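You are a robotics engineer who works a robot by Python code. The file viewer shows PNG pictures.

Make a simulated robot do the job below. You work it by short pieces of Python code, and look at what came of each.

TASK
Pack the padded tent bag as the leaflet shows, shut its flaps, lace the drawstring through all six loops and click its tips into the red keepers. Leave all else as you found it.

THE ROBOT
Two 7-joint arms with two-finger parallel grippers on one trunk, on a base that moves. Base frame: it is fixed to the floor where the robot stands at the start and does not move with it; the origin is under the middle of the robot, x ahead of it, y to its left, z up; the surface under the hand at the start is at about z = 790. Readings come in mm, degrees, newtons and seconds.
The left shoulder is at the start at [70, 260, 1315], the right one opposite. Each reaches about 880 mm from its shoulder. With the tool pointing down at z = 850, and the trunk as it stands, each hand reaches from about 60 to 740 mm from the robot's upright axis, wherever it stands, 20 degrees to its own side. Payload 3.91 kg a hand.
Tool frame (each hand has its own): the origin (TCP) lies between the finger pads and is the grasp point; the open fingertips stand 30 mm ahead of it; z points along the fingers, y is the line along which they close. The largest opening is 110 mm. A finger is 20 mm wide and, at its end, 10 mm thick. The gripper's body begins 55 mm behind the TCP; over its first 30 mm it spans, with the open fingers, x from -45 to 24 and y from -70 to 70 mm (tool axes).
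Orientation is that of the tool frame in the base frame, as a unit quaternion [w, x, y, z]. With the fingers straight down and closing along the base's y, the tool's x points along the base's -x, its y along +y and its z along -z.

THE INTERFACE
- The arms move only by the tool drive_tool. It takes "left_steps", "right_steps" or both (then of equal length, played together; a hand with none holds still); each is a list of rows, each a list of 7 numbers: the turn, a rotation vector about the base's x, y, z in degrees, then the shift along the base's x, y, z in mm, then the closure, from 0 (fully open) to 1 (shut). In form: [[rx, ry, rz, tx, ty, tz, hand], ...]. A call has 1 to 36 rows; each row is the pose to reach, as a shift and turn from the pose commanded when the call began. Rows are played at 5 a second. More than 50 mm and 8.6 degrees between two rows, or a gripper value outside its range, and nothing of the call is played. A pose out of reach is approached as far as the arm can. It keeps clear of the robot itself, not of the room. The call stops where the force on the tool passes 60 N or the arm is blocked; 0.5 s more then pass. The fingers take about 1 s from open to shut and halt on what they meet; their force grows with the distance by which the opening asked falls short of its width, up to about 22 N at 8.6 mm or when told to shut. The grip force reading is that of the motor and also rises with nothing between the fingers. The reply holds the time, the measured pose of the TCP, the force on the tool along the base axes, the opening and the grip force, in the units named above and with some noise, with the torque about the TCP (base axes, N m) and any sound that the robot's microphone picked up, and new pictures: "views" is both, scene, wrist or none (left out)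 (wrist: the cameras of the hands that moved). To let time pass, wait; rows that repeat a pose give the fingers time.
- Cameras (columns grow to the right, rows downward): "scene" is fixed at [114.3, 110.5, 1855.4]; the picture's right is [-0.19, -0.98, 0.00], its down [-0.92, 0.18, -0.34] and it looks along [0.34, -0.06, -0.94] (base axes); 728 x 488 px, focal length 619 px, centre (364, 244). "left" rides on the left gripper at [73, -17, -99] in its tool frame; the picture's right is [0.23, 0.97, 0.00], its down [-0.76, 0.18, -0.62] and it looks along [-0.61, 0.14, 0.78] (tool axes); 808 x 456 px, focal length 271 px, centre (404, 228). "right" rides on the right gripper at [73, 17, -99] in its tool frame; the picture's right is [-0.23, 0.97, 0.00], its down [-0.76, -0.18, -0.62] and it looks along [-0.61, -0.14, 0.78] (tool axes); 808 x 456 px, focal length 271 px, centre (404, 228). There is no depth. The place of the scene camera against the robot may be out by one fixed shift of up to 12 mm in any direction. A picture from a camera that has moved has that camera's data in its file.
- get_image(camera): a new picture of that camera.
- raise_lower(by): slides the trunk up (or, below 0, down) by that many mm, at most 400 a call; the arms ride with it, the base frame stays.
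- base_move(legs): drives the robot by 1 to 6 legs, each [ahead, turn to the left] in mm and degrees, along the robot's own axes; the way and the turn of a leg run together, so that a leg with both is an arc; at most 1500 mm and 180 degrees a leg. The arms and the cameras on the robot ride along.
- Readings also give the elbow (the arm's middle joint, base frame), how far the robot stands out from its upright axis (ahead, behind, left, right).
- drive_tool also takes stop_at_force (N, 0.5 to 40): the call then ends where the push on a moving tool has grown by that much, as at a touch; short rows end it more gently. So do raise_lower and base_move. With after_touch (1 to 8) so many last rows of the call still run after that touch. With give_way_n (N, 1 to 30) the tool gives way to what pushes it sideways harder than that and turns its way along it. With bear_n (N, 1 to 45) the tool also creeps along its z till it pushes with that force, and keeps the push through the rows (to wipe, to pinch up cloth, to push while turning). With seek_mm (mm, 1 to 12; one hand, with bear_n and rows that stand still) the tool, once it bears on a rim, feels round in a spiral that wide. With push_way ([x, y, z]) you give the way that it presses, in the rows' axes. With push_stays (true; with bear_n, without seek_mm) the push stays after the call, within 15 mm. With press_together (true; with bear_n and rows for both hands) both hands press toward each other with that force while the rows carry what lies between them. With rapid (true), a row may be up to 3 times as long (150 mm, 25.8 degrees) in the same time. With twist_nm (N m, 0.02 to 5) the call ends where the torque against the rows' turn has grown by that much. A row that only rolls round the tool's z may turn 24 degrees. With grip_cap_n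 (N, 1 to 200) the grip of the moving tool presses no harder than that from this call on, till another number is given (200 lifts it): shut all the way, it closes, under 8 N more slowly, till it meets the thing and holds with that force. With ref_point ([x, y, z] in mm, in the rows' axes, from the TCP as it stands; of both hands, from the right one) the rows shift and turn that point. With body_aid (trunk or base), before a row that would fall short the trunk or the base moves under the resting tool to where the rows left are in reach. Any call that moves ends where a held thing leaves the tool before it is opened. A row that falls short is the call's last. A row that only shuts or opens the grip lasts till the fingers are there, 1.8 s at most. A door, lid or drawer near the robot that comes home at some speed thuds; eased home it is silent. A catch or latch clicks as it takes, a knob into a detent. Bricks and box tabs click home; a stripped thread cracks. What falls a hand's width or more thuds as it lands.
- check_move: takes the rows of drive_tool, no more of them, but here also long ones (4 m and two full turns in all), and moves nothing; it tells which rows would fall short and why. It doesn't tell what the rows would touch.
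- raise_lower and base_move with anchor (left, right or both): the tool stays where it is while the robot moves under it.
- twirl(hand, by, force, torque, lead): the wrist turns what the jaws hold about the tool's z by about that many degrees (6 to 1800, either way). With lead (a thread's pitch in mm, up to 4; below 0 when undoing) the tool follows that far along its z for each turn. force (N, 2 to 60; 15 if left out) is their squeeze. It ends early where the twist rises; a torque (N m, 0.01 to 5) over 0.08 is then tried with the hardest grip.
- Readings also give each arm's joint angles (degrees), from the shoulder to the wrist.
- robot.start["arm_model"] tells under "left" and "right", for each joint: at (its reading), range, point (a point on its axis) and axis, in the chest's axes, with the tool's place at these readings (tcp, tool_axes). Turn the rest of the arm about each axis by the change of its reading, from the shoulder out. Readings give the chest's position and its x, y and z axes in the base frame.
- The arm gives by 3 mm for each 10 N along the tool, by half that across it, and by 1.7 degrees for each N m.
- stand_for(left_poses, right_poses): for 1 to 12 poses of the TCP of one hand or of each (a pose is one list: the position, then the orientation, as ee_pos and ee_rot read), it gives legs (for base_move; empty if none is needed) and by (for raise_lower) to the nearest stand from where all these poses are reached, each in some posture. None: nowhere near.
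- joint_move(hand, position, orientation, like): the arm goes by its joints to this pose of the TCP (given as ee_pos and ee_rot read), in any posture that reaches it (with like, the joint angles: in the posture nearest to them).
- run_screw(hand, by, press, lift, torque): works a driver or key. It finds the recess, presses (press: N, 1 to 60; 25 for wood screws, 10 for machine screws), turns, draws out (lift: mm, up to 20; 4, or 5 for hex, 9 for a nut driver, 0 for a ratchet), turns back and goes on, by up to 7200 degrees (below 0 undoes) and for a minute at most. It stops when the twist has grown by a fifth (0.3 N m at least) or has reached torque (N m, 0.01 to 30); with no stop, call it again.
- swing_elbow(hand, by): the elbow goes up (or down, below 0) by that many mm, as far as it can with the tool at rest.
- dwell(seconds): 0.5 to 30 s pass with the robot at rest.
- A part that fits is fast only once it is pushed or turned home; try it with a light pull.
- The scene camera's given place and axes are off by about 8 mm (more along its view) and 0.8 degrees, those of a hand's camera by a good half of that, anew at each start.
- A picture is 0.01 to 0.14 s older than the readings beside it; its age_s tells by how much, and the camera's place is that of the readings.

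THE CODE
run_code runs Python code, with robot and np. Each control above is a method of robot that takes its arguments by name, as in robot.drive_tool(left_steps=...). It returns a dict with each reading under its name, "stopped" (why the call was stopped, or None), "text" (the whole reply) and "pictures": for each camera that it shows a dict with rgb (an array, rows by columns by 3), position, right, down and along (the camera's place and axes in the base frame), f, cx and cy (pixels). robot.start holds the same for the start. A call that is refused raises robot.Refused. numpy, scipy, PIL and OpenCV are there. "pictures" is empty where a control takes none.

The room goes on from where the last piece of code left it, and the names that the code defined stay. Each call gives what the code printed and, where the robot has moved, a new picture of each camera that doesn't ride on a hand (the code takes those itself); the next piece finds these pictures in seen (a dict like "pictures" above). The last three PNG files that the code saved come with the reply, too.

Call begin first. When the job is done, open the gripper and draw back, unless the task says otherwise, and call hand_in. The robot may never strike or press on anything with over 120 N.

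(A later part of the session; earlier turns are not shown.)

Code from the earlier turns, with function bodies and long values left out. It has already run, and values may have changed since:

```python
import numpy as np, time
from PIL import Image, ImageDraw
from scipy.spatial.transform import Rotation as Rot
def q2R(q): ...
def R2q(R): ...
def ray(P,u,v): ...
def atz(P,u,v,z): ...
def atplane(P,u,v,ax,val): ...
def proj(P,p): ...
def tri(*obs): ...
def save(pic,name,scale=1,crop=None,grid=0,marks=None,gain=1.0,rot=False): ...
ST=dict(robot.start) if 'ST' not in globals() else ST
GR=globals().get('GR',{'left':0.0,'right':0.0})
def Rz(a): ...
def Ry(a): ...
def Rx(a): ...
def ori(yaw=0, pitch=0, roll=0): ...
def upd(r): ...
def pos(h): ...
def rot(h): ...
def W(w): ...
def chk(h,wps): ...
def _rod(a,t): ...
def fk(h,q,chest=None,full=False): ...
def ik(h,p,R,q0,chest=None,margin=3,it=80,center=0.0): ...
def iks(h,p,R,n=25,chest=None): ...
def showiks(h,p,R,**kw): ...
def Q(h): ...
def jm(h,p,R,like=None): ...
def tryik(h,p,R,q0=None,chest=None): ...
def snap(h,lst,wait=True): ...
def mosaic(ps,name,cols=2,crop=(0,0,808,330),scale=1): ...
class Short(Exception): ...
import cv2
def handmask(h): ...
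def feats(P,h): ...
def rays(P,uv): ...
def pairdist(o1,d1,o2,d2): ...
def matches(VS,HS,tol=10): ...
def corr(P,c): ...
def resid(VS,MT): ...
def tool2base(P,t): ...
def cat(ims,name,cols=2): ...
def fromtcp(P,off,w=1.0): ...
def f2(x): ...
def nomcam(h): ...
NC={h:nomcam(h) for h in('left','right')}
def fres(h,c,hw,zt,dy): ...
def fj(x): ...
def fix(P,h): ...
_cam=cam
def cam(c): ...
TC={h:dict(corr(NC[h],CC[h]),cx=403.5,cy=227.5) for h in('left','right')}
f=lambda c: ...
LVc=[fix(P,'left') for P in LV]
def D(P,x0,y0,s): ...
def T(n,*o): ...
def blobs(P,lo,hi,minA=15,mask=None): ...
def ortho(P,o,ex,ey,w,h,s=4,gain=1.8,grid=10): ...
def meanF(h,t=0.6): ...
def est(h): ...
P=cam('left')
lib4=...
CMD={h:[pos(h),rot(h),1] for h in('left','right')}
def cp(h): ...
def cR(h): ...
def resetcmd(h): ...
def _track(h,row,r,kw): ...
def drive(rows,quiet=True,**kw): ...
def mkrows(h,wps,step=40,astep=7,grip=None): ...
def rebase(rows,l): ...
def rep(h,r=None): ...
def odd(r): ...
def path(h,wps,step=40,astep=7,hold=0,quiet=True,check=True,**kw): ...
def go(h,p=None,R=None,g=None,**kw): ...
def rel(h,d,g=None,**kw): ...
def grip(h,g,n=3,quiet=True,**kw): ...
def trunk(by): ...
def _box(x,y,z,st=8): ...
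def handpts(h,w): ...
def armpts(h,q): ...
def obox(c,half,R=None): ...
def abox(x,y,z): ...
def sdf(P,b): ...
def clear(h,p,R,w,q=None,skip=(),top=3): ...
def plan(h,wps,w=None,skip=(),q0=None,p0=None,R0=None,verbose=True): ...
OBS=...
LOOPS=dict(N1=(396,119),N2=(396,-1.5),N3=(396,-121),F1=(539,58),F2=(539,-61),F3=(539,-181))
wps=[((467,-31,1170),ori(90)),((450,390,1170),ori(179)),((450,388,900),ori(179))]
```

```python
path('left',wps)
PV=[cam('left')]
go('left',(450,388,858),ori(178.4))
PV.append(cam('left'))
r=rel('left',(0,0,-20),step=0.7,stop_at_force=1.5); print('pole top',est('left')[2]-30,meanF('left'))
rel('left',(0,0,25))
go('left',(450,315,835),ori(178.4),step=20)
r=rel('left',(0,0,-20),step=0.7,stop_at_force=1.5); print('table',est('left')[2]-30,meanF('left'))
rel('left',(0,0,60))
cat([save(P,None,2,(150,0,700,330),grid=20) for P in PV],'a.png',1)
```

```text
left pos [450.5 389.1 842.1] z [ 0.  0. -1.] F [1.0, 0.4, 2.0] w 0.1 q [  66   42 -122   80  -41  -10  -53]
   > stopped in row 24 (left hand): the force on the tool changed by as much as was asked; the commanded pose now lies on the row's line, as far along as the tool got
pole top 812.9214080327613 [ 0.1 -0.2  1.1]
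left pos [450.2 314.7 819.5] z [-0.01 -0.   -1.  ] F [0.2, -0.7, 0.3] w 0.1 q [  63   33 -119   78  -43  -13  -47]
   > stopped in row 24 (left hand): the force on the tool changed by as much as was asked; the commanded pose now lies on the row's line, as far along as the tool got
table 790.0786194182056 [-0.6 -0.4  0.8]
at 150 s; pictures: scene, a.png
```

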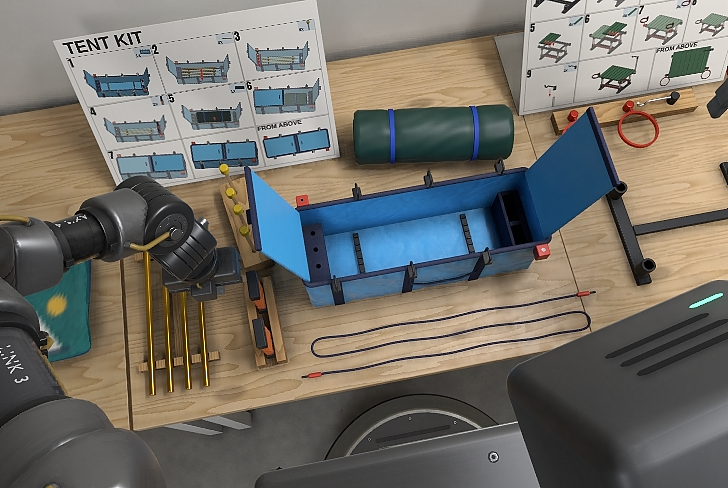

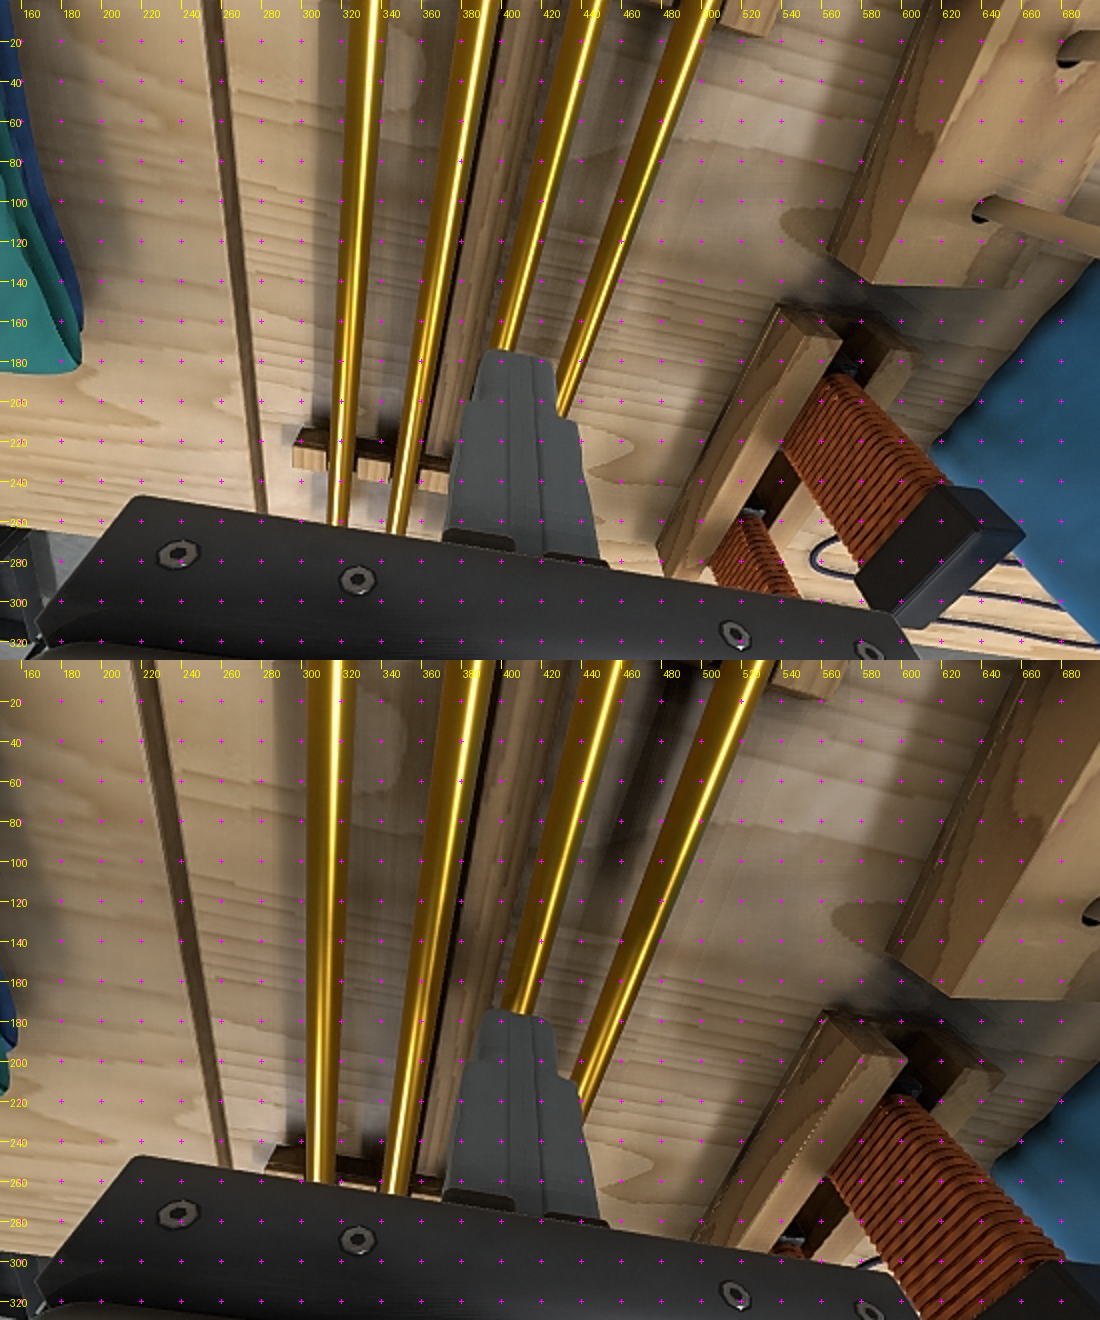

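```python
def goldmask(P):
    hsv=cv2.cvtColor(P['rgb'],cv2.COLOR_RGB2HSV); m=cv2.inRange(hsv,np.array((17,185,50)),np.array((32,255,255)))
    return cv2.morphologyEx(m,cv2.MORPH_CLOSE,np.ones((1,7),np.uint8))
def toplane(P,uv,z):
    d=rays(P,np.array(uv,float)); return P['position']+d*((z-P['position'][2])/d[:,2])[:,None]
for P in PV+[LVc[8],LVc[3]]:
    m=goldmask(P); pts=[]
    for v in range(3,250,2):
        row=np.r_[0,m[v]>0,0].astype(int); s=np.where(np.diff(row)==1)[0]; e=np.where(np.diff(row)==-1)[0]
        for a_,b_ in zip(s,e):
            X=toplane(P,[(a_-0.5,v),(b_-0.5,v)],809)
            if 9<np.linalg.norm(X[0]-X[1])<14: pts.append(X.mean(0))
    pts=np.array(pts); out=[]
    for y0 in (448,418,388,358):
        s=pts[(np.abs(pts[:,1]-(y0-0.028*(pts[:,0]-450)))<6)]
        if len(s)>5: k=np.polyfit(s[:,0]-450,s[:,1],1); out.append((round(k[1],1),round(np.degrees(k[0]),2),len(s)))
    print(out)
cat([ortho(LVc[5],(0,0,809),(1,0,0),(0,1,0),(280,620),(340,470),s=4.5,gain=1.2),ortho(LVc[6],(0,0,809),(1,0,0),(0,1,0),(280,620),(340,470),s=4.5,gain=1.2)],'a.png',1)
```

```text
[(np.float64(446.0), np.float64(-1.45), 124), (np.float64(416.7), np.float64(-1.42), 119), (np.float64(387.3), np.float64(-1.35), 86), (np.float64(357.9), np.float64(-1.44), 94)]
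[(np.float64(444.9), np.float64(-1.38), 124), (np.float64(415.7), np.float64(-1.27), 123), (np.float64(386.5), np.float64(-1.32), 85), (np.float64(357.1), np.float64(-1.35), 104)]
[(np.float64(446.9), np.float64(-1.44), 108), (np.float64(417.1), np.float64(-1.31), 109), (np.float64(387.9), np.float64(-1.41), 104), (np.float64(358.3), np.float64(-1.39), 99)]
[(np.float64(446.5), np.float64(-1.42), 76), (np.float64(416.9), np.float64(-1.52), 67), (np.float64(387.5), np.float64(-1.44), 63), (np.float64(357.9), np.float64(-1.54), 70)]
at 150 s; pictures: a.png
```

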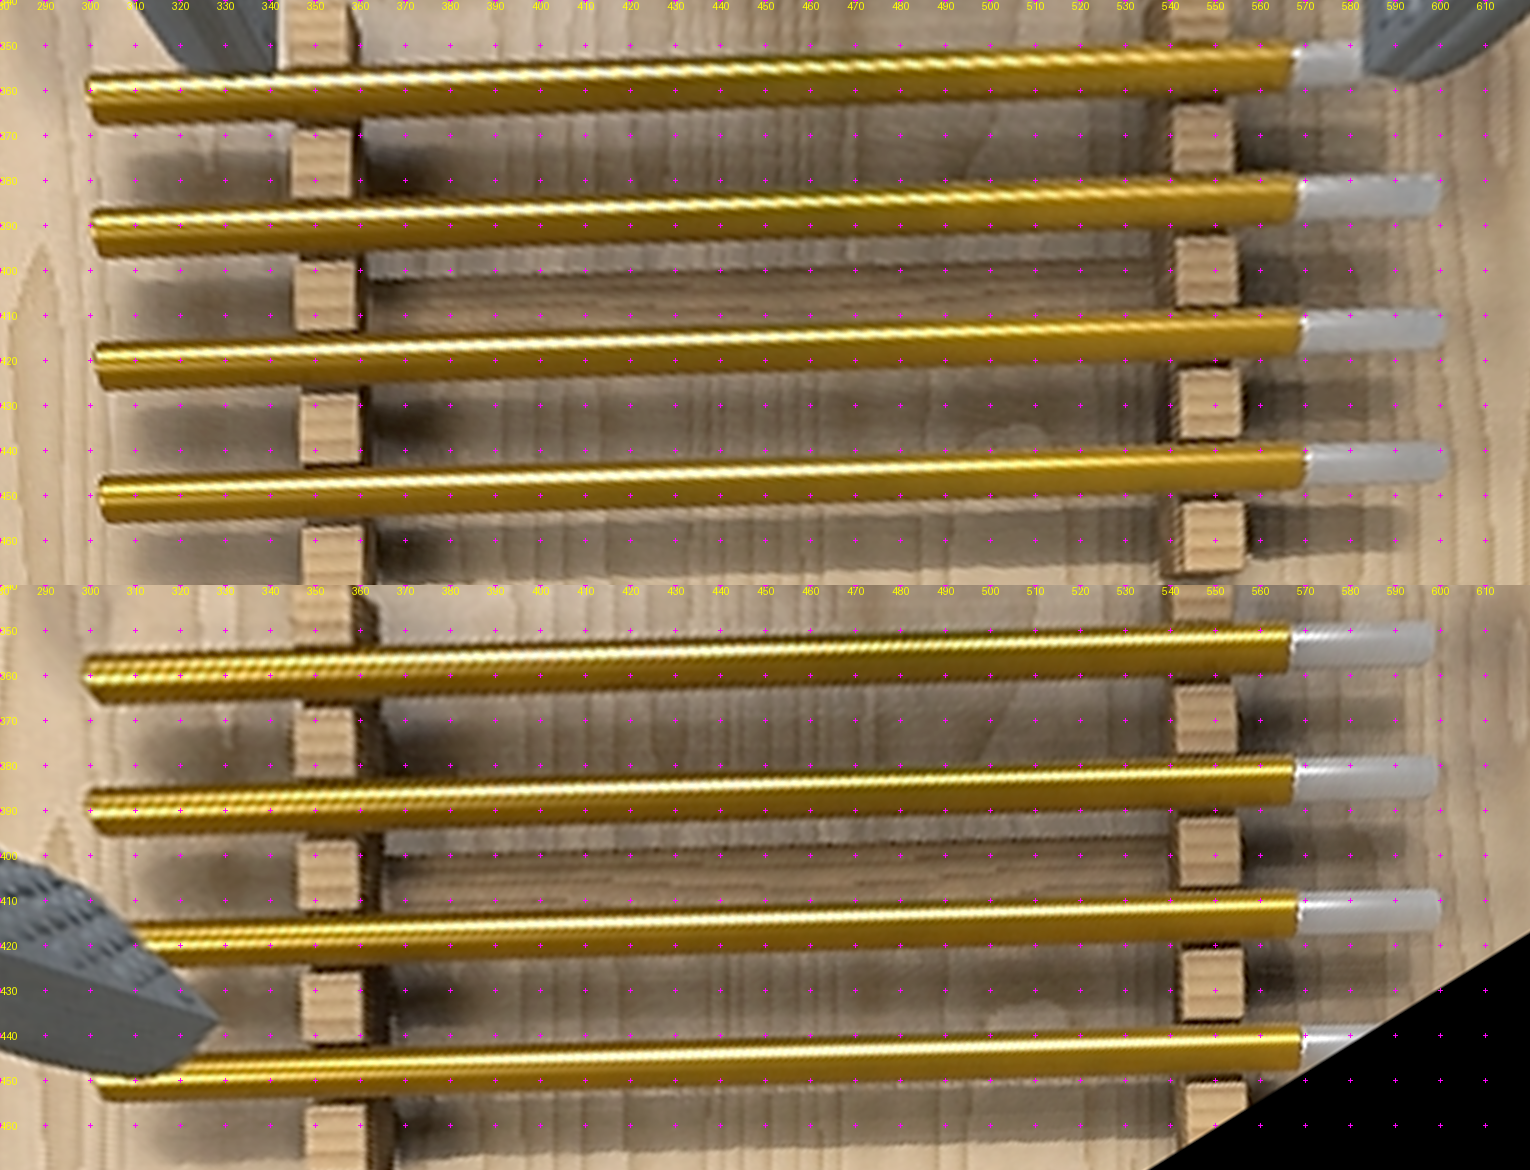

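```python
POLES=[(448.7,357.6),(449.5,387.2),(450.3,416.6),(451.1,446.1)]
def pickpole(i):
    x,y=POLES[i]; R=ori(178.6)
    go('left',(x,y,880),R,g=W(20))
    go('left',(x,y,850),R,step=15,hold=1)
    go('left',(x,y,832.7),R,step=4,stop_at_force=4)
    w=grip('left',1,n=4); print('width',w,ST['left_grip_force'],meanF('left'),est('left'))
    rel('left',(0,0,30),step=8); print(meanF('left'),ST['left_width'])
pickpole(0)
P=cam('left'); save(P,'a.png',2,(0,0,808,330))
BX=467.8; BY=-31
def polepose(th,zp,x=None):
    R=Ry(th)*ori(90); z=R.apply([0,0,1]); xp=(BX if x is None else x)+103.5*z[0]
    return np.array([xp,BY,zp])-25*z,R
wps=[((450,370,1170),ori(178.6)),((460,100,1170),ori(120)),((BX,BY,1150),ori(90)),polepose(8,880),polepose(8,829),polepose(21,823),polepose(21,809)]
plan('left',wps,w=11)
```

```text
width 9.9 21.7 [-0.1 -0.4  0.1] [448.55206332 356.15969447 833.08696382]
[ 0.1  0.2 -0.6] 9.9
[ 450.  370. 1170.] ikerr 0.0 [ 106   55 -110  117  -80    5  -30] [(49.9, 'body', 'pegs'), (58.6, 'body', 'winders'), (62.5, 'finger', 'table')]
[ 460.  100. 1170.] ikerr 0.0 [ 102   15 -105  112  -75    7  -54] [(32.2, 'finger', 'flapL'), (61.7, 'finger', 'tabL'), (117.2, 'body', 'flapL')]
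[ 468.  -31. 1150.] ikerr 0.0 [ 101   -5 -107   92  -71   10  -83] [(117.2, 'finger', 'flapL'), (118.7, 'finger', 'tabL'), (138.7, 'body', 'flapL')]
[457. -31. 905.] ikerr 0.0 [  74  -13 -125   60  -57    9 -102] [(8.5, 'body', 'F2'), (13.1, 'body', 'N2'), (21.7, 'body', 'wallF')]
[457. -31. 854.] ikerr 0.0 [  67  -17 -131   47  -53   12 -107] [(3.1, 'body', 'wallN'), (3.3, 'body', 'F2'), (3.8, 'body', 'N2b')]
[440. -31. 846.] ikerr 9.9 [  67  -20 -144   42  -44   35 -102] [(0.4, 'body', 'F2b'), (0.4, 'body', 'wallF'), (1.0, 'body', 'wallN')]
[440. -31. 832.] ikerr 13.5 [  65  -20 -144   39  -44   34 -103] [(0.4, 'body', 'wallF'), (1.0, 'body', 'wallN'), (6.4, 'finger', 'wallN')]
at 157 s; pictures: scene, a.png
```

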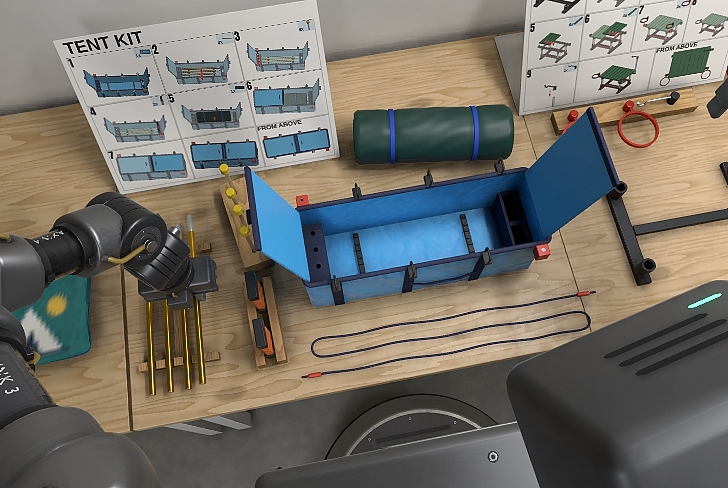

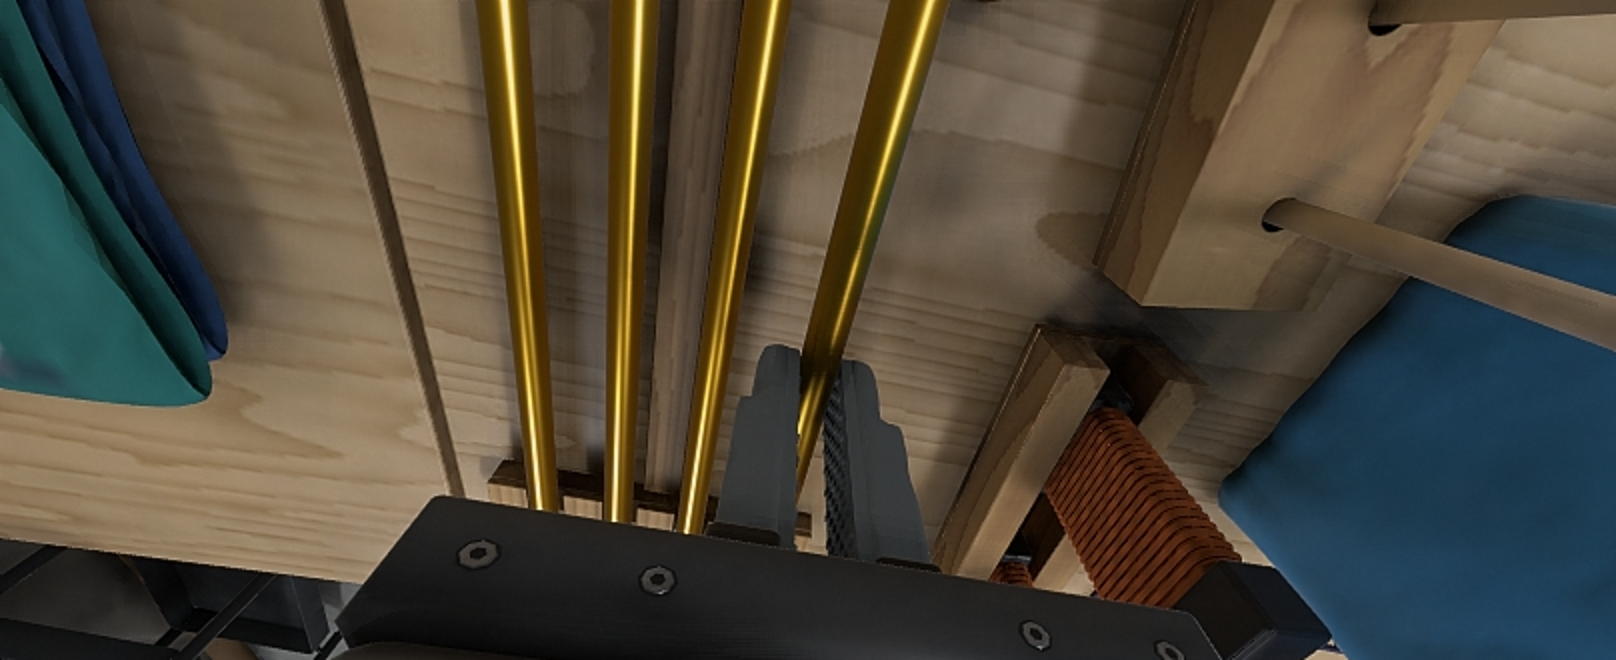

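```python
ch0=list(ST['chest position']); print(ch0)
for cz in (1370,1340):
    ST['chest position']=[ch0[0],ch0[1],cz]; print(cz)
    plan('left',[polepose(8,829),polepose(21,809),polepose(-21,809)],w=11,p0=(BX,BY,1000),R0=ori(90),q0=np.array([88,-7,-120,86,-55,0,-83.]),skip=[k for k in OBS if k!='flapL'])
ST['chest position']=ch0
path('left',wps[:3],step=30,astep=6)
print(ST['left_width'])
```

```text
[-0.3, -1.2, 1421.2]
1370
[457. -31. 854.] ikerr 0.0 [  76  -14 -130   61  -53   12  -98] [(107.5, 'arm', 'flapL'), (138.8, 'body', 'flapL'), (156.7, 'wrist', 'flapL')]
[440. -31. 832.] ikerr 0.1 [  70  -20 -136   43  -55   33 -107] [(95.9, 'arm', 'flapL'), (138.8, 'body', 'flapL'), (151.6, 'wrist', 'flapL')]
[496. -31. 832.] ikerr 0.2 [  73  -15 -134   70  -48  -24  -90] [(91.2, 'arm', 'flapL'), (138.8, 'body', 'flapL'), (153.1, 'wrist', 'flapL')]
1340
[457. -31. 854.] ikerr 0.0 [  79  -13 -128   67  -54   11  -95] [(98.2, 'arm', 'flapL'), (138.8, 'body', 'flapL'), (156.7, 'wrist', 'flapL')]
[440. -31. 832.] ikerr 0.0 [  74  -17 -132   51  -56   30 -104] [(82.8, 'arm', 'flapL'), (138.8, 'body', 'flapL'), (151.6, 'wrist', 'flapL')]
[496. -31. 832.] ikerr 0.1 [  77  -14 -133   75  -50  -23  -86] [(82.0, 'arm', 'flapL'), (138.8, 'body', 'flapL'), (152.8, 'wrist', 'flapL')]
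9.9
at 163 s; pictures: scene
```

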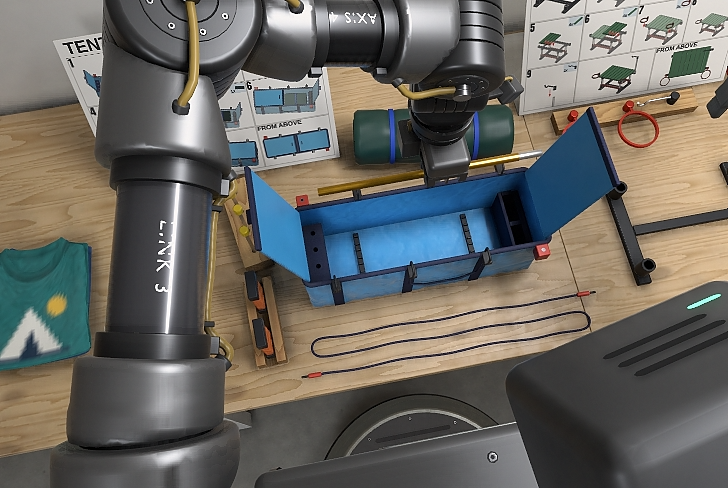

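```python
trunk(-80)
go('left',*polepose(8,890),step=25)
print(Q('left'),ST['left_elbow'],clear('left',cp('left'),cR('left'),11,Q('left')))
P=cam('left'); Sx=cam('scene')
slots=[(x,y,811) for x in(429.7,455.1,480.5,505.9) for y in(69.5,-131)]
save(P,'a.png',2,(0,0,808,330),marks=slots,gain=1.4)
ends=[cp('left')+cR('left').apply((s,0,25)) for s in(-149,149)]
save(Sx,'b.png',4,(270,150,570,320),marks=ends+slots,gain=1.3)
def poleintool(P):
    m=goldmask(P); pts=[]
    for v in range(3,170,4):
        row=np.r_[0,m[v]>0,0].astype(int); s=np.where(np.diff(row)==1)[0]; e=np.where(np.diff(row)==-1)[0]
        for a_,b_ in zip(s,e):
            X=np.array([atplane(TC['left'],u,v,2,25) for u in(a_-0.5,b_-0.5)])
            if 9<np.linalg.norm(X[0]-X[1])<14 and abs(X[:,1].mean())<6: pts.append(X.mean(0))
    pts=np.array(pts); k=np.polyfit(pts[:,0],pts[:,1],1); return round(k[1],2),round(np.degrees(k[0]),2),len(pts)
print(poleintool(P))
```

```text
chest [-0.3, -0.0, 1340.3] None
[  86.7  -10.7 -123.3   75.9  -57.7   12.5  -91. ] [432.7, 165.3, 1303.1] [(10.8, 'body', 'F2'), (23.0, 'body', 'N2'), (30.3, 'finger', 'wallN')]
Traceback (most recent call last):
  File "code39", line 18, in <module>
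    print(poleintool(P))
          ~~~~~~~~~~^^^
  File "code39", line 17, in poleintool
    pts=np.array(pts); k=np.polyfit(pts[:,0],pts[:,1],1); return round(k[1],2),round(np.degrees(k[0]),2),len(pts)
                                    ~~~^^^^^
IndexError: too many indices for array: array is 1-dimensional, but 2 were indexed
at 166 s; pictures: scene, a.png, b.png
```

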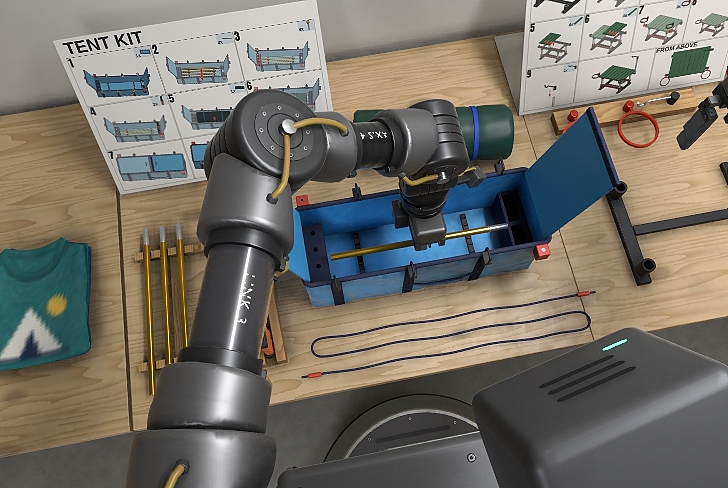

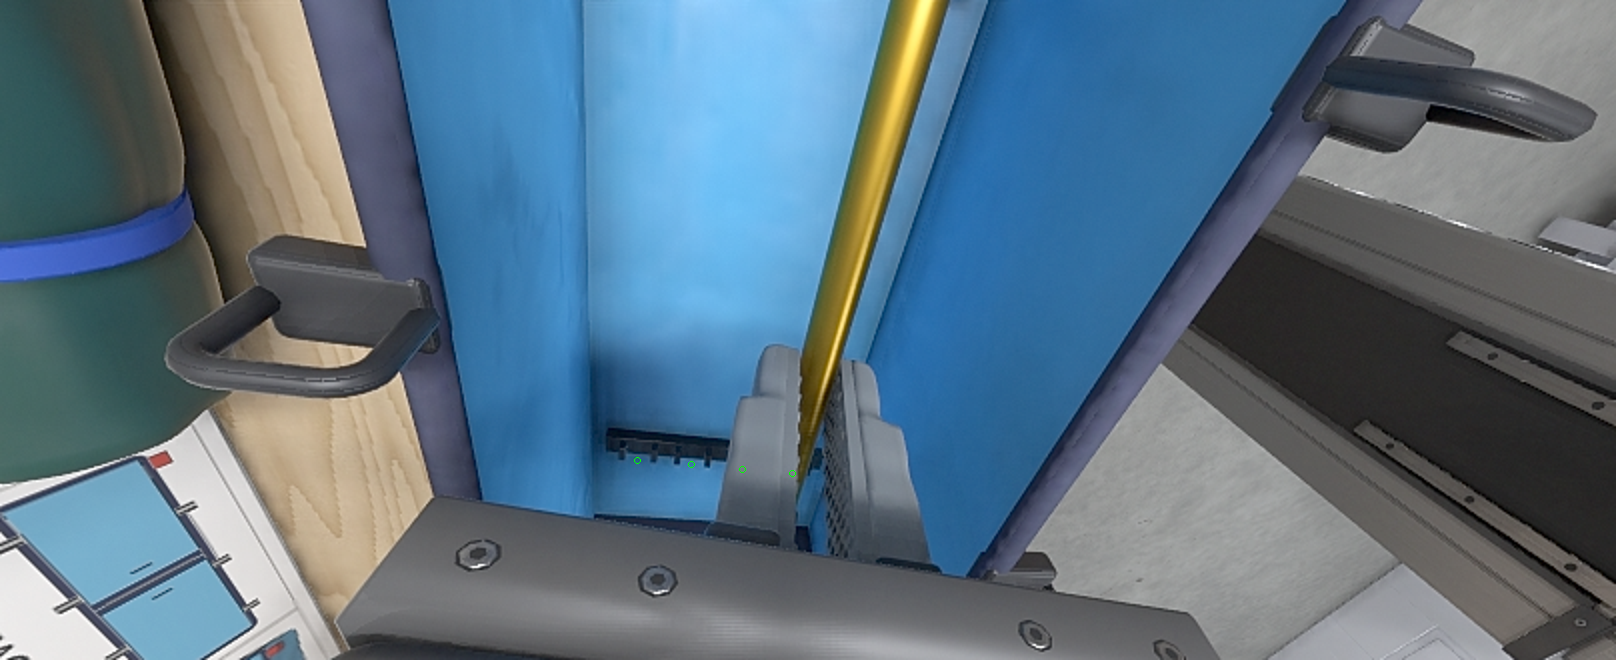

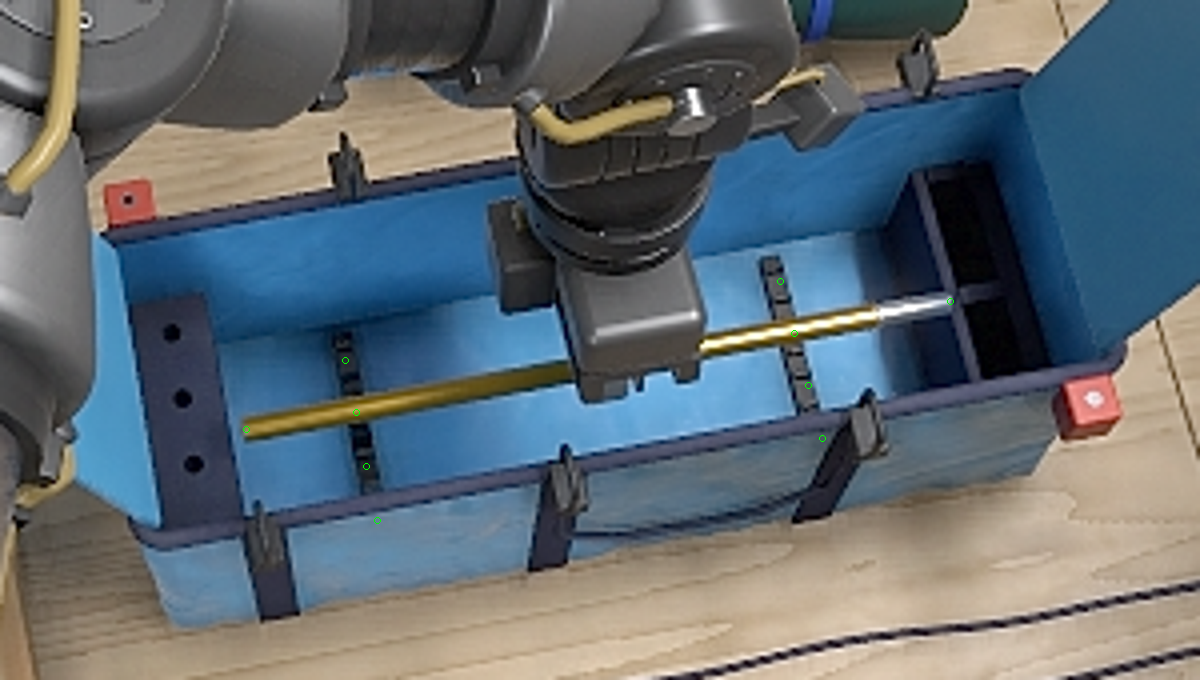

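```python
r=go('left',*polepose(8,829),step=4,stop_at_force=3)
print(meanF('left'),est('left'))
if not r['stopped']:
    r=path('left',[polepose(t,829-(t-8)*0.5) for t in (11,14,17,19,21)],step=2,astep=1,stop_at_force=3)
    print(meanF('left'),est('left'),cp('left'))
P=cam('left'); save(P,'a.png',2,gain=1.4,marks=slots)
```

```text
[-0.7 -0.2  0.5] [456.47857849 -31.41157157 854.25795674]
[-0.9  0.   0.3] [439.72297724 -30.49144184 846.83547113] [439.87608697 -30.725      845.804633  ]
at 174 s; pictures: scene, a.png
```

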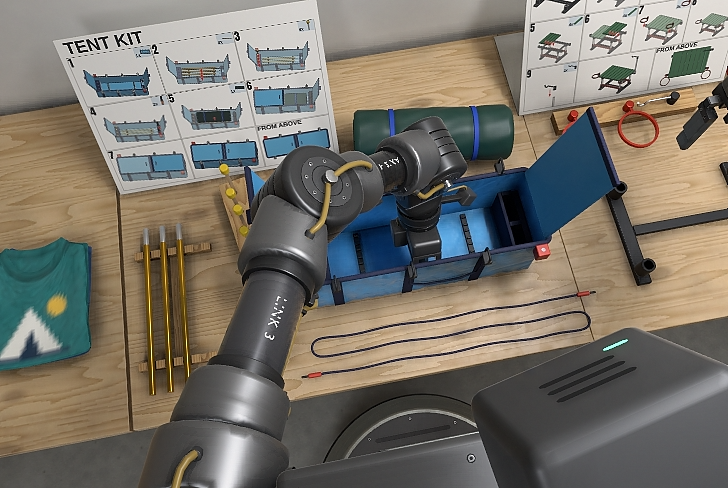

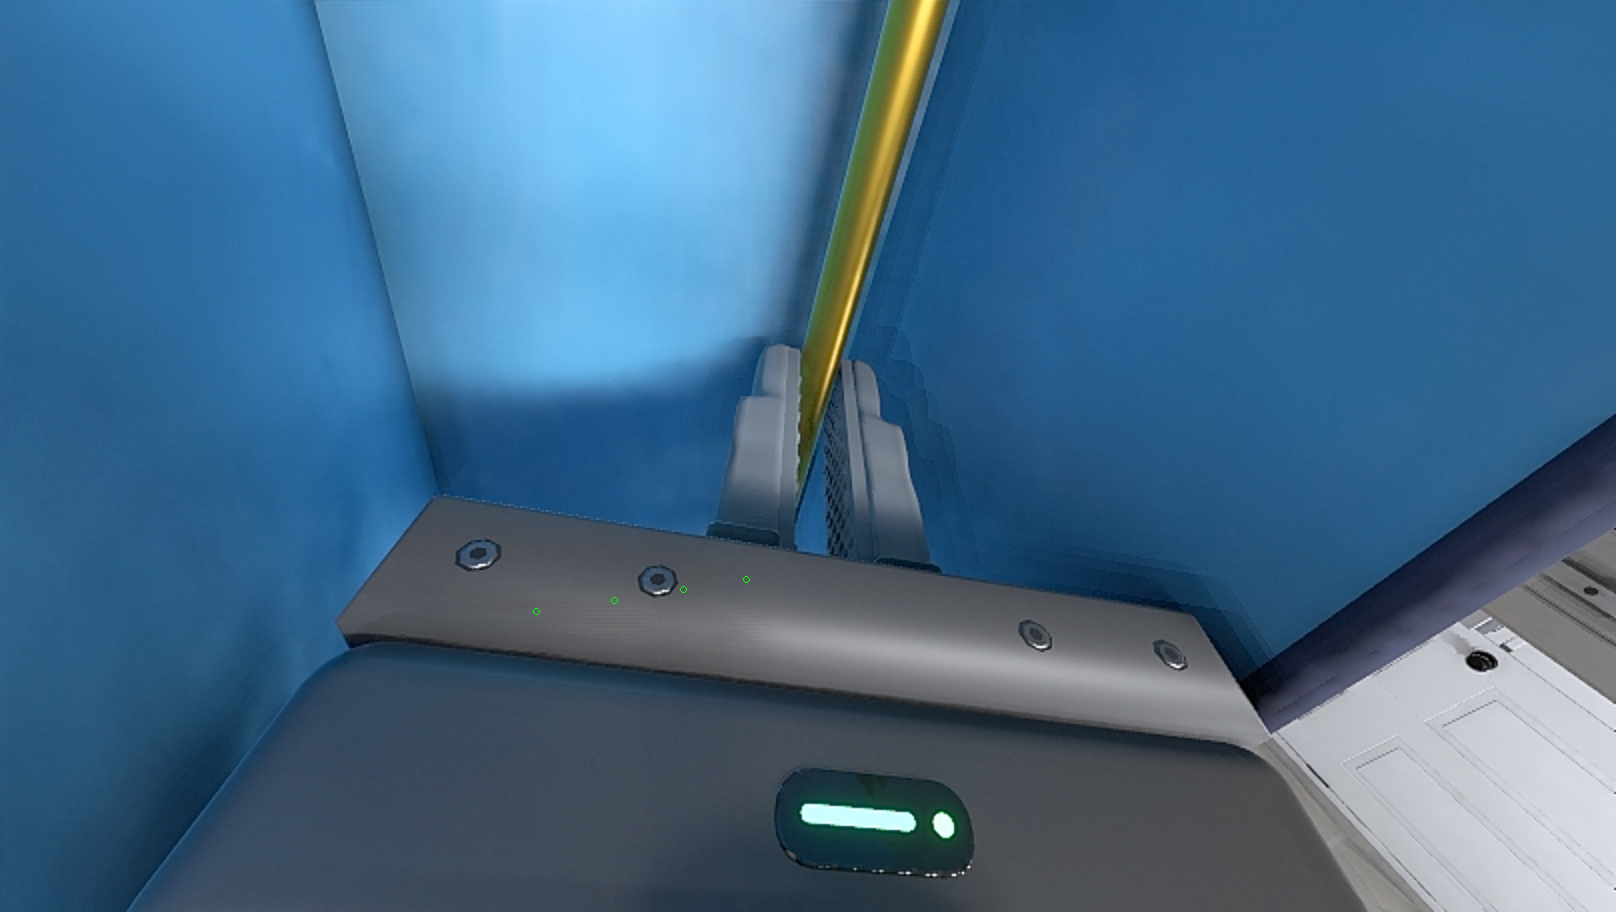

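```python
def polenow(): return np.round(est('left')+rot('left').apply((0,0,25)),1)
r=rel('left',(0,0,-20),step=0.6,stop_at_force=2.5)
print(meanF('left'),ST['left_moment'],polenow())
```

```text
left pos [439.4 -30.7 836.9] z [-0.36 -0.   -0.93] F [-1.4, 0.0, 1.3] w 9.9 q [  73  -16 -127   50  -62   26 -108]
   > stopped in row 18 (left hand): the force on the tool changed by as much as was asked; the commanded pose now lies on the row's line, as far along as the tool got
[-0.5  0.3  0.5] [-0.07, 0.02, -0.04] [429.9 -30.4 814.1]
at 179 s; pictures: scene
```

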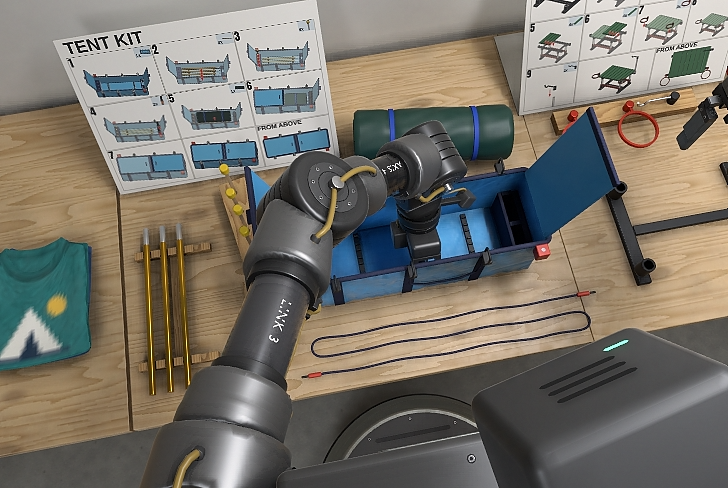

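```python
grip('left',W(17),n=4,quiet=False)
def leave(th):
    s=np.sign(th); rel('left',(0,0,9),step=3)
    if abs(th)>8: path('left',[polepose(s*t,829-(t-8)*0.5) for t in (19,17,14,11,8)],step=3,astep=1.5,stop_at_force=5)
    rel('left',(0,0,70),step=12)
leave(21)
go('left',(BX-8,-20,960),ori(90)); A=cam('left')
go('left',(BX-8,-110,960),ori(90)); B=cam('left')
cat([save(A,None,4,(280,110,520,260),gain=1.5,marks=slots),save(B,None,4,(280,20,560,280),gain=1.5,marks=slots)],'a.png')
```

```text
left pos [439.5 -31.1 836.7] z [-0.36 -0.   -0.93] F [0.0, 0.0, -0.9] w 17.0 q [  73  -17 -127   49  -62   27 -108]
at 187 s; pictures: scene
```

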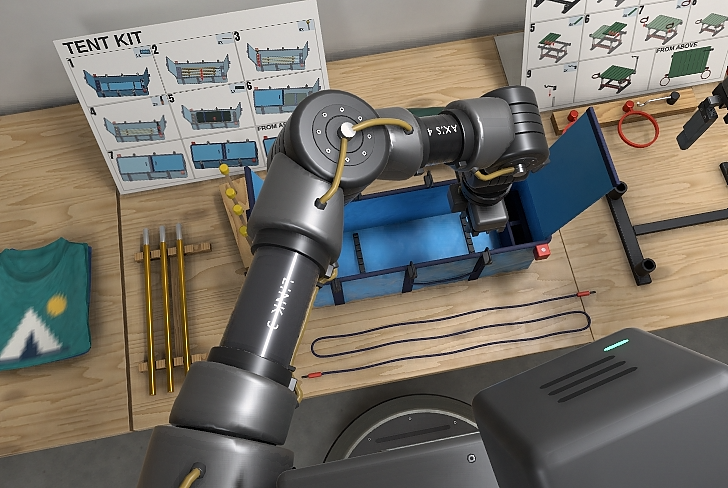

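View /workdir/runs/start0/a.png

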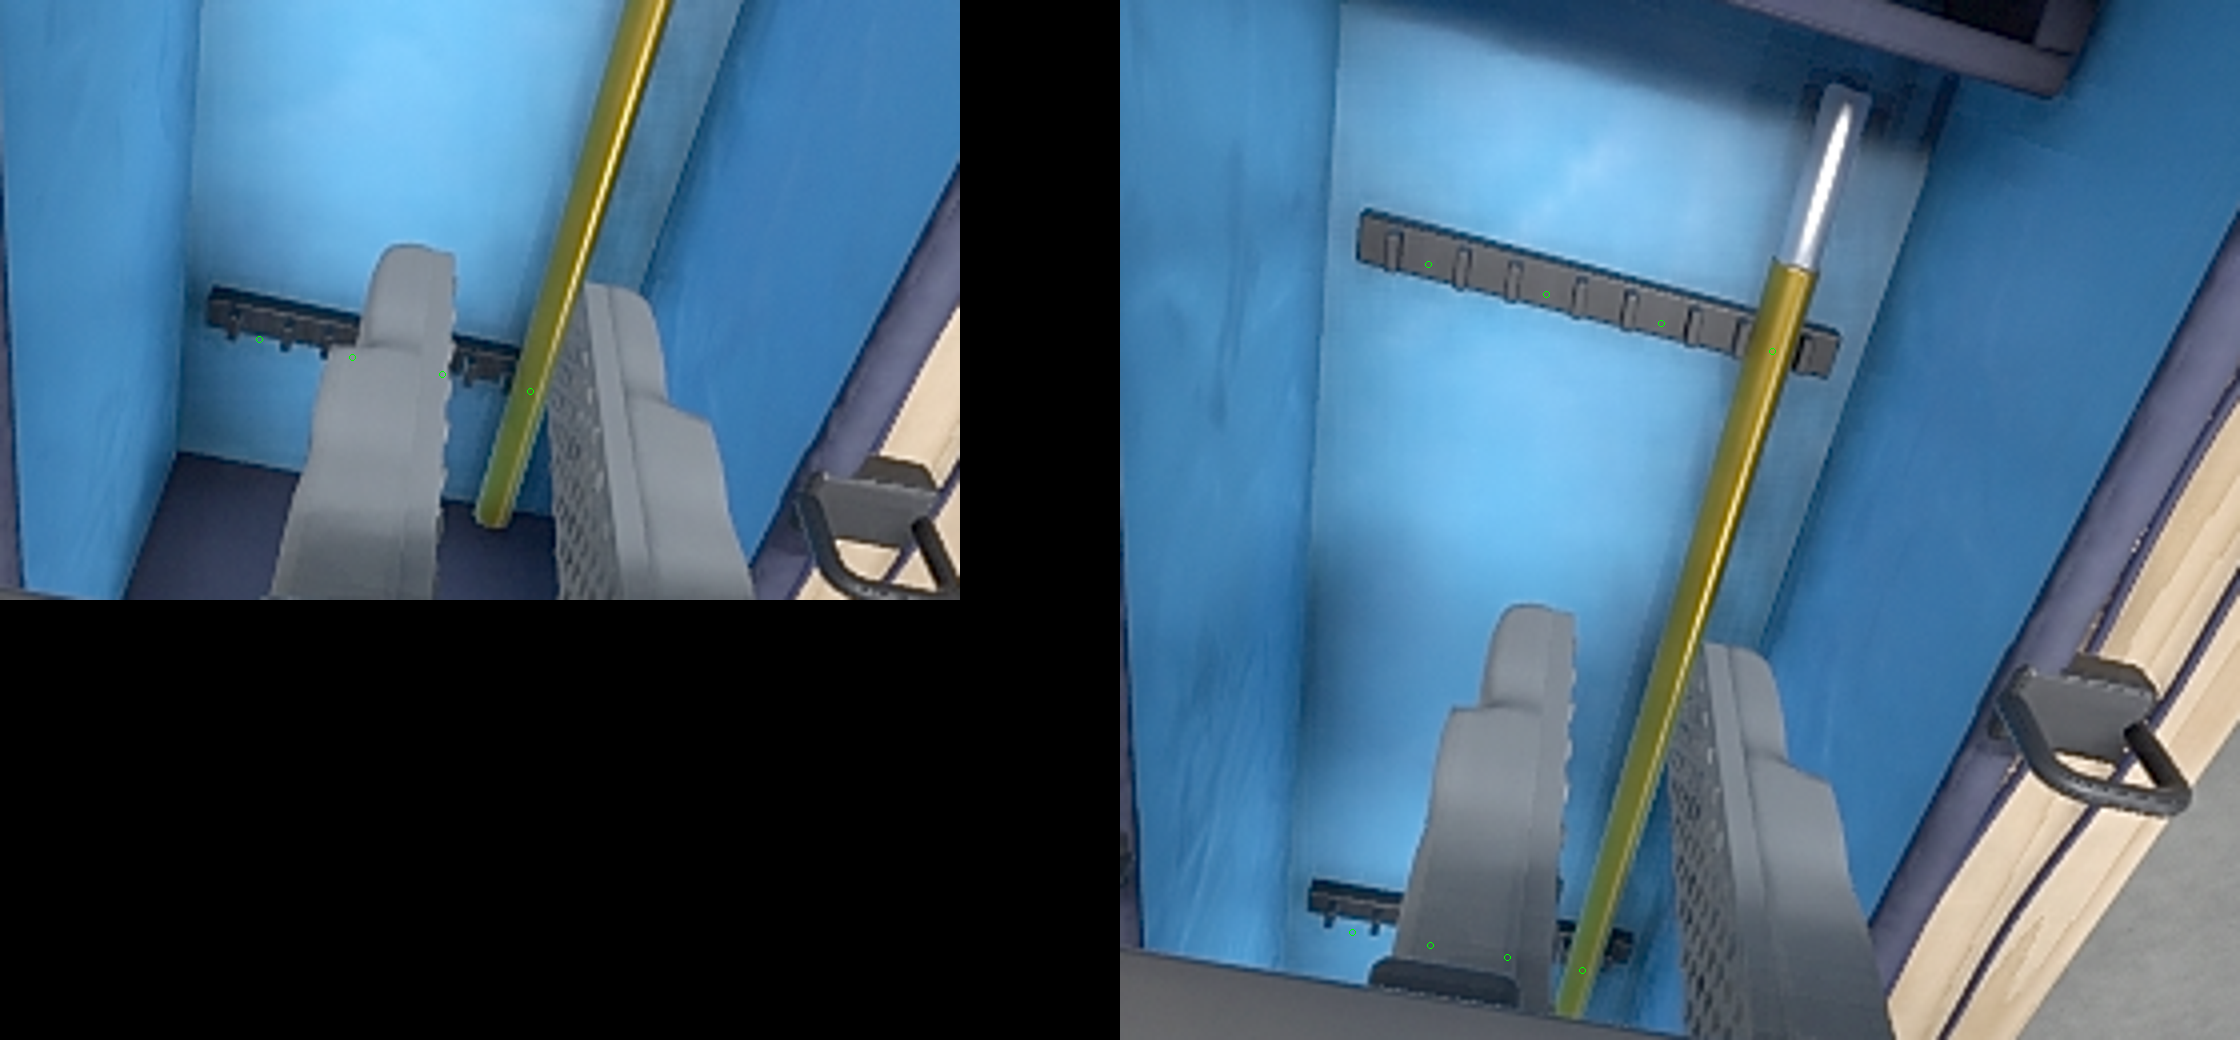

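```python
_cat=cat
def cat(ims,name,cols=2):
    _cat(ims,name,cols); im=Image.open(name)
    if max(im.size)>1900: s=1900/max(im.size); im.resize((int(im.width*s),int(im.height*s)),Image.LANCZOS).save(name)
def fetchpole(i):
    go('left',(BX,BY,1090),ori(90)); trunk(1420-ST['chest position'][2])
    path('left',[((460,100,1170),ori(120)),((450,380,1170),ori(178.6))])
    pickpole(i)
    assert 8<ST['left_width']<12
    path('left',[((450,380,1170),ori(178.6)),((460,100,1170),ori(120)),((BX,BY,1150),ori(90))],step=30,astep=6)
    trunk(1340-ST['chest position'][2])
def placepole(th):
    s=np.sign(th); t0=s*min(8,abs(th))
    go('left',*polepose(t0,890),step=25)
    Sx=cam('scene'); ends=[cp('left')+cR('left').apply((k,0,25)) for k in(-149,149)]
    save(Sx,'b.png',3,(270,150,570,320),marks=ends,gain=1.3)
    r=go('left',*polepose(t0,829),step=4,stop_at_force=3)
    if r['stopped']: return False
    if abs(th)>8:
        r=path('left',[polepose(s*t,829-(t-8)*0.5) for t in (11,14,17,19,abs(th))],step=2,astep=1,stop_at_force=3)
        if r['stopped']: return False
    else: go('left',*polepose(t0,821),step=3)
    print(polenow())
    r=rel('left',(0,0,-16),step=0.6,stop_at_force=2.5)
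    print(meanF('left'),ST['left_moment'],polenow()); return True
fetchpole(1)
print(placepole(-21))
```

```text
chest [0.1, -1.2, 1422.0] None
width 10.0 22.0 [ 0.7 -0.7  0.6] [449.33899461 386.38532739 833.94133166]
[ 0.3 -0.6 -0.3] 10.0
chest [0.3, 0.1, 1339.6] None
left pos [490.9 -31.9 846.3] z [ 0.32  0.   -0.95] F [1.6, 0.9, -1.6] w 10.0 q [  75  -10 -123   76  -57  -26  -91]
   > stopped in row 12 (left hand): the force on the tool changed by as much as was asked; the commanded pose now lies on the row's line, as far along as the tool got
False
at 219 s; pictures: scene, b.png
```

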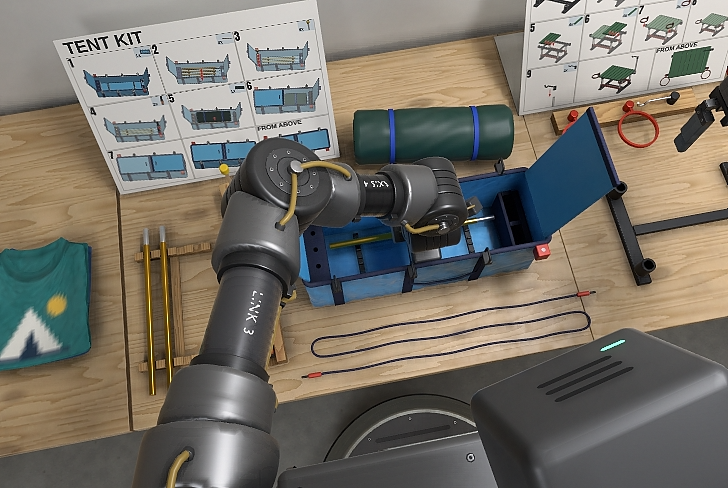

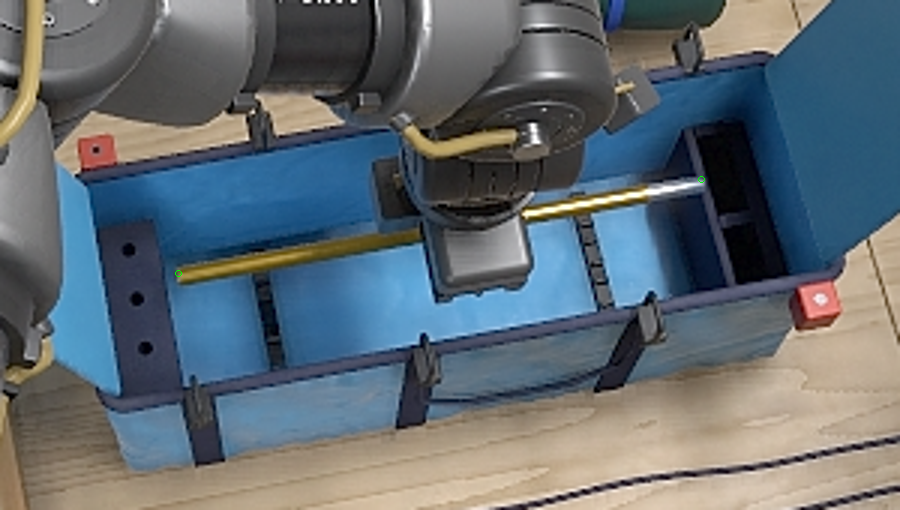

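```python
r=path('left',[polepose(-19,823.5,BX+1.2),polepose(-21,822.5,BX+1.2)],step=1,astep=0.7,stop_at_force=3)
print(meanF('left'),polenow())
if not r['stopped']:
    r=rel('left',(0,0,-16),step=0.6,stop_at_force=2.5)
    print(meanF('left'),ST['left_moment'],polenow())
```

```text
[-0.4 -1.  -0.7] [506.8 -30.2 823.9]
left pos [498.3 -31.3 833.6] z [ 0.36 -0.   -0.93] F [-2.0, -0.6, -0.5] w 10.0 q [  72  -10 -121   74  -56  -30  -95]
   > heard: snap
   > stopped in row 22 (left hand): the force on the tool changed by as much as was asked; the commanded pose now lies on the row's line, as far along as the tool got
[-1.4 -0.6 -1.2] [0.11, 0.01, 0.03] [506.9 -31.3 811.4]
at 226 s; pictures: scene
```

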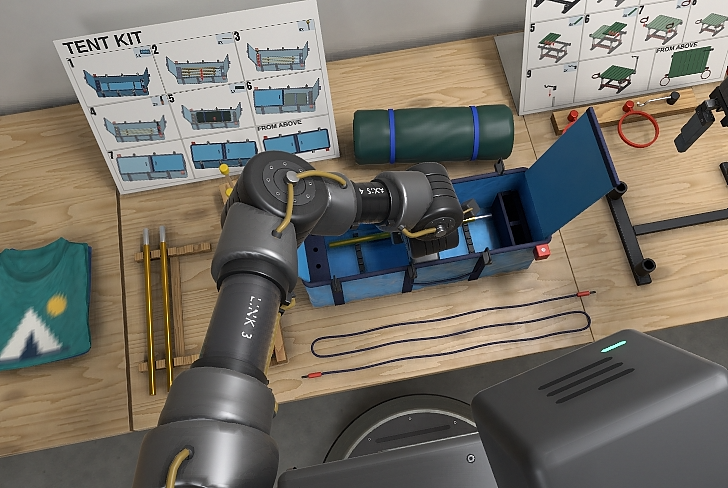

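```python
rel('left',(-0.6,0,0))
r=rel('left',(0,0,-7),step=0.5,stop_at_force=6); print(meanF('left'),ST['left_moment'],polenow())
r=rel('left',(0,0,5),step=0.4,stop_at_force=8); print(meanF('left'),ST['left_moment'],polenow())
```

```text
left pos [496.3 -29.7 833.8] z [ 0.36 -0.01 -0.93] F [0.0, 1.4, 0.9] w 10.0 q [  72  -10 -121   74  -56  -31  -95]
   > stopped in row 7 (left hand): the force on the tool changed by as much as was asked; the commanded pose now lies on the row's line, as far along as the tool got
[-0.1  0.7  1.4] [0.11, -0.01, 0.04] [506.2 -29.9 811. ]
[-0.1 -0.2 -5. ] [-0.08, -0.16, 0.03] [506.  -30.4 815.1]
at 233 s; pictures: scene
```

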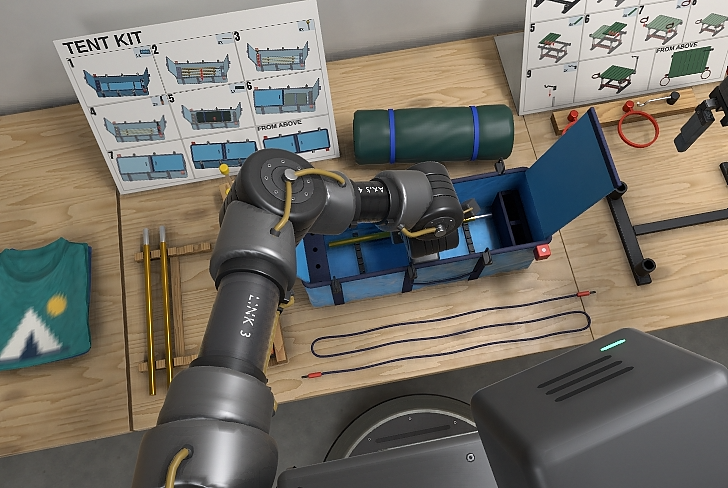

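```python
rel('left',(0,0,-4.6),step=0.6); print(meanF('left'),polenow())
grip('left',W(17),n=4)
BX=468.4
leave(-21)
def lookcradles():
    go('left',(BX,-110,960),ori(90)); B=cam('left')
    go('left',(BX,50,960),ori(90)); A=cam('left')
    cat([ortho(B,(0,0,809),(1,0,0),(0,1,0),(400,535),(-195,-110),s=6,gain=1.5),ortho(A,(0,0,809),(1,0,0),(0,1,0),(400,535),(45,130),s=6,gain=1.5)],'a.png')
    return A,B
A,B=lookcradles()
```

```text
[ 0.8  0.2 -1.7] [506.3 -30.8 810.8]
left pos [498.  -30.6 834.4] z [ 0.36 -0.   -0.93] F [0.9, -0.1, 0.0] w 16.8 q [  72  -10 -121   74  -56  -31  -94]
   > heard: pop
at 245 s; pictures: scene, a.png
```

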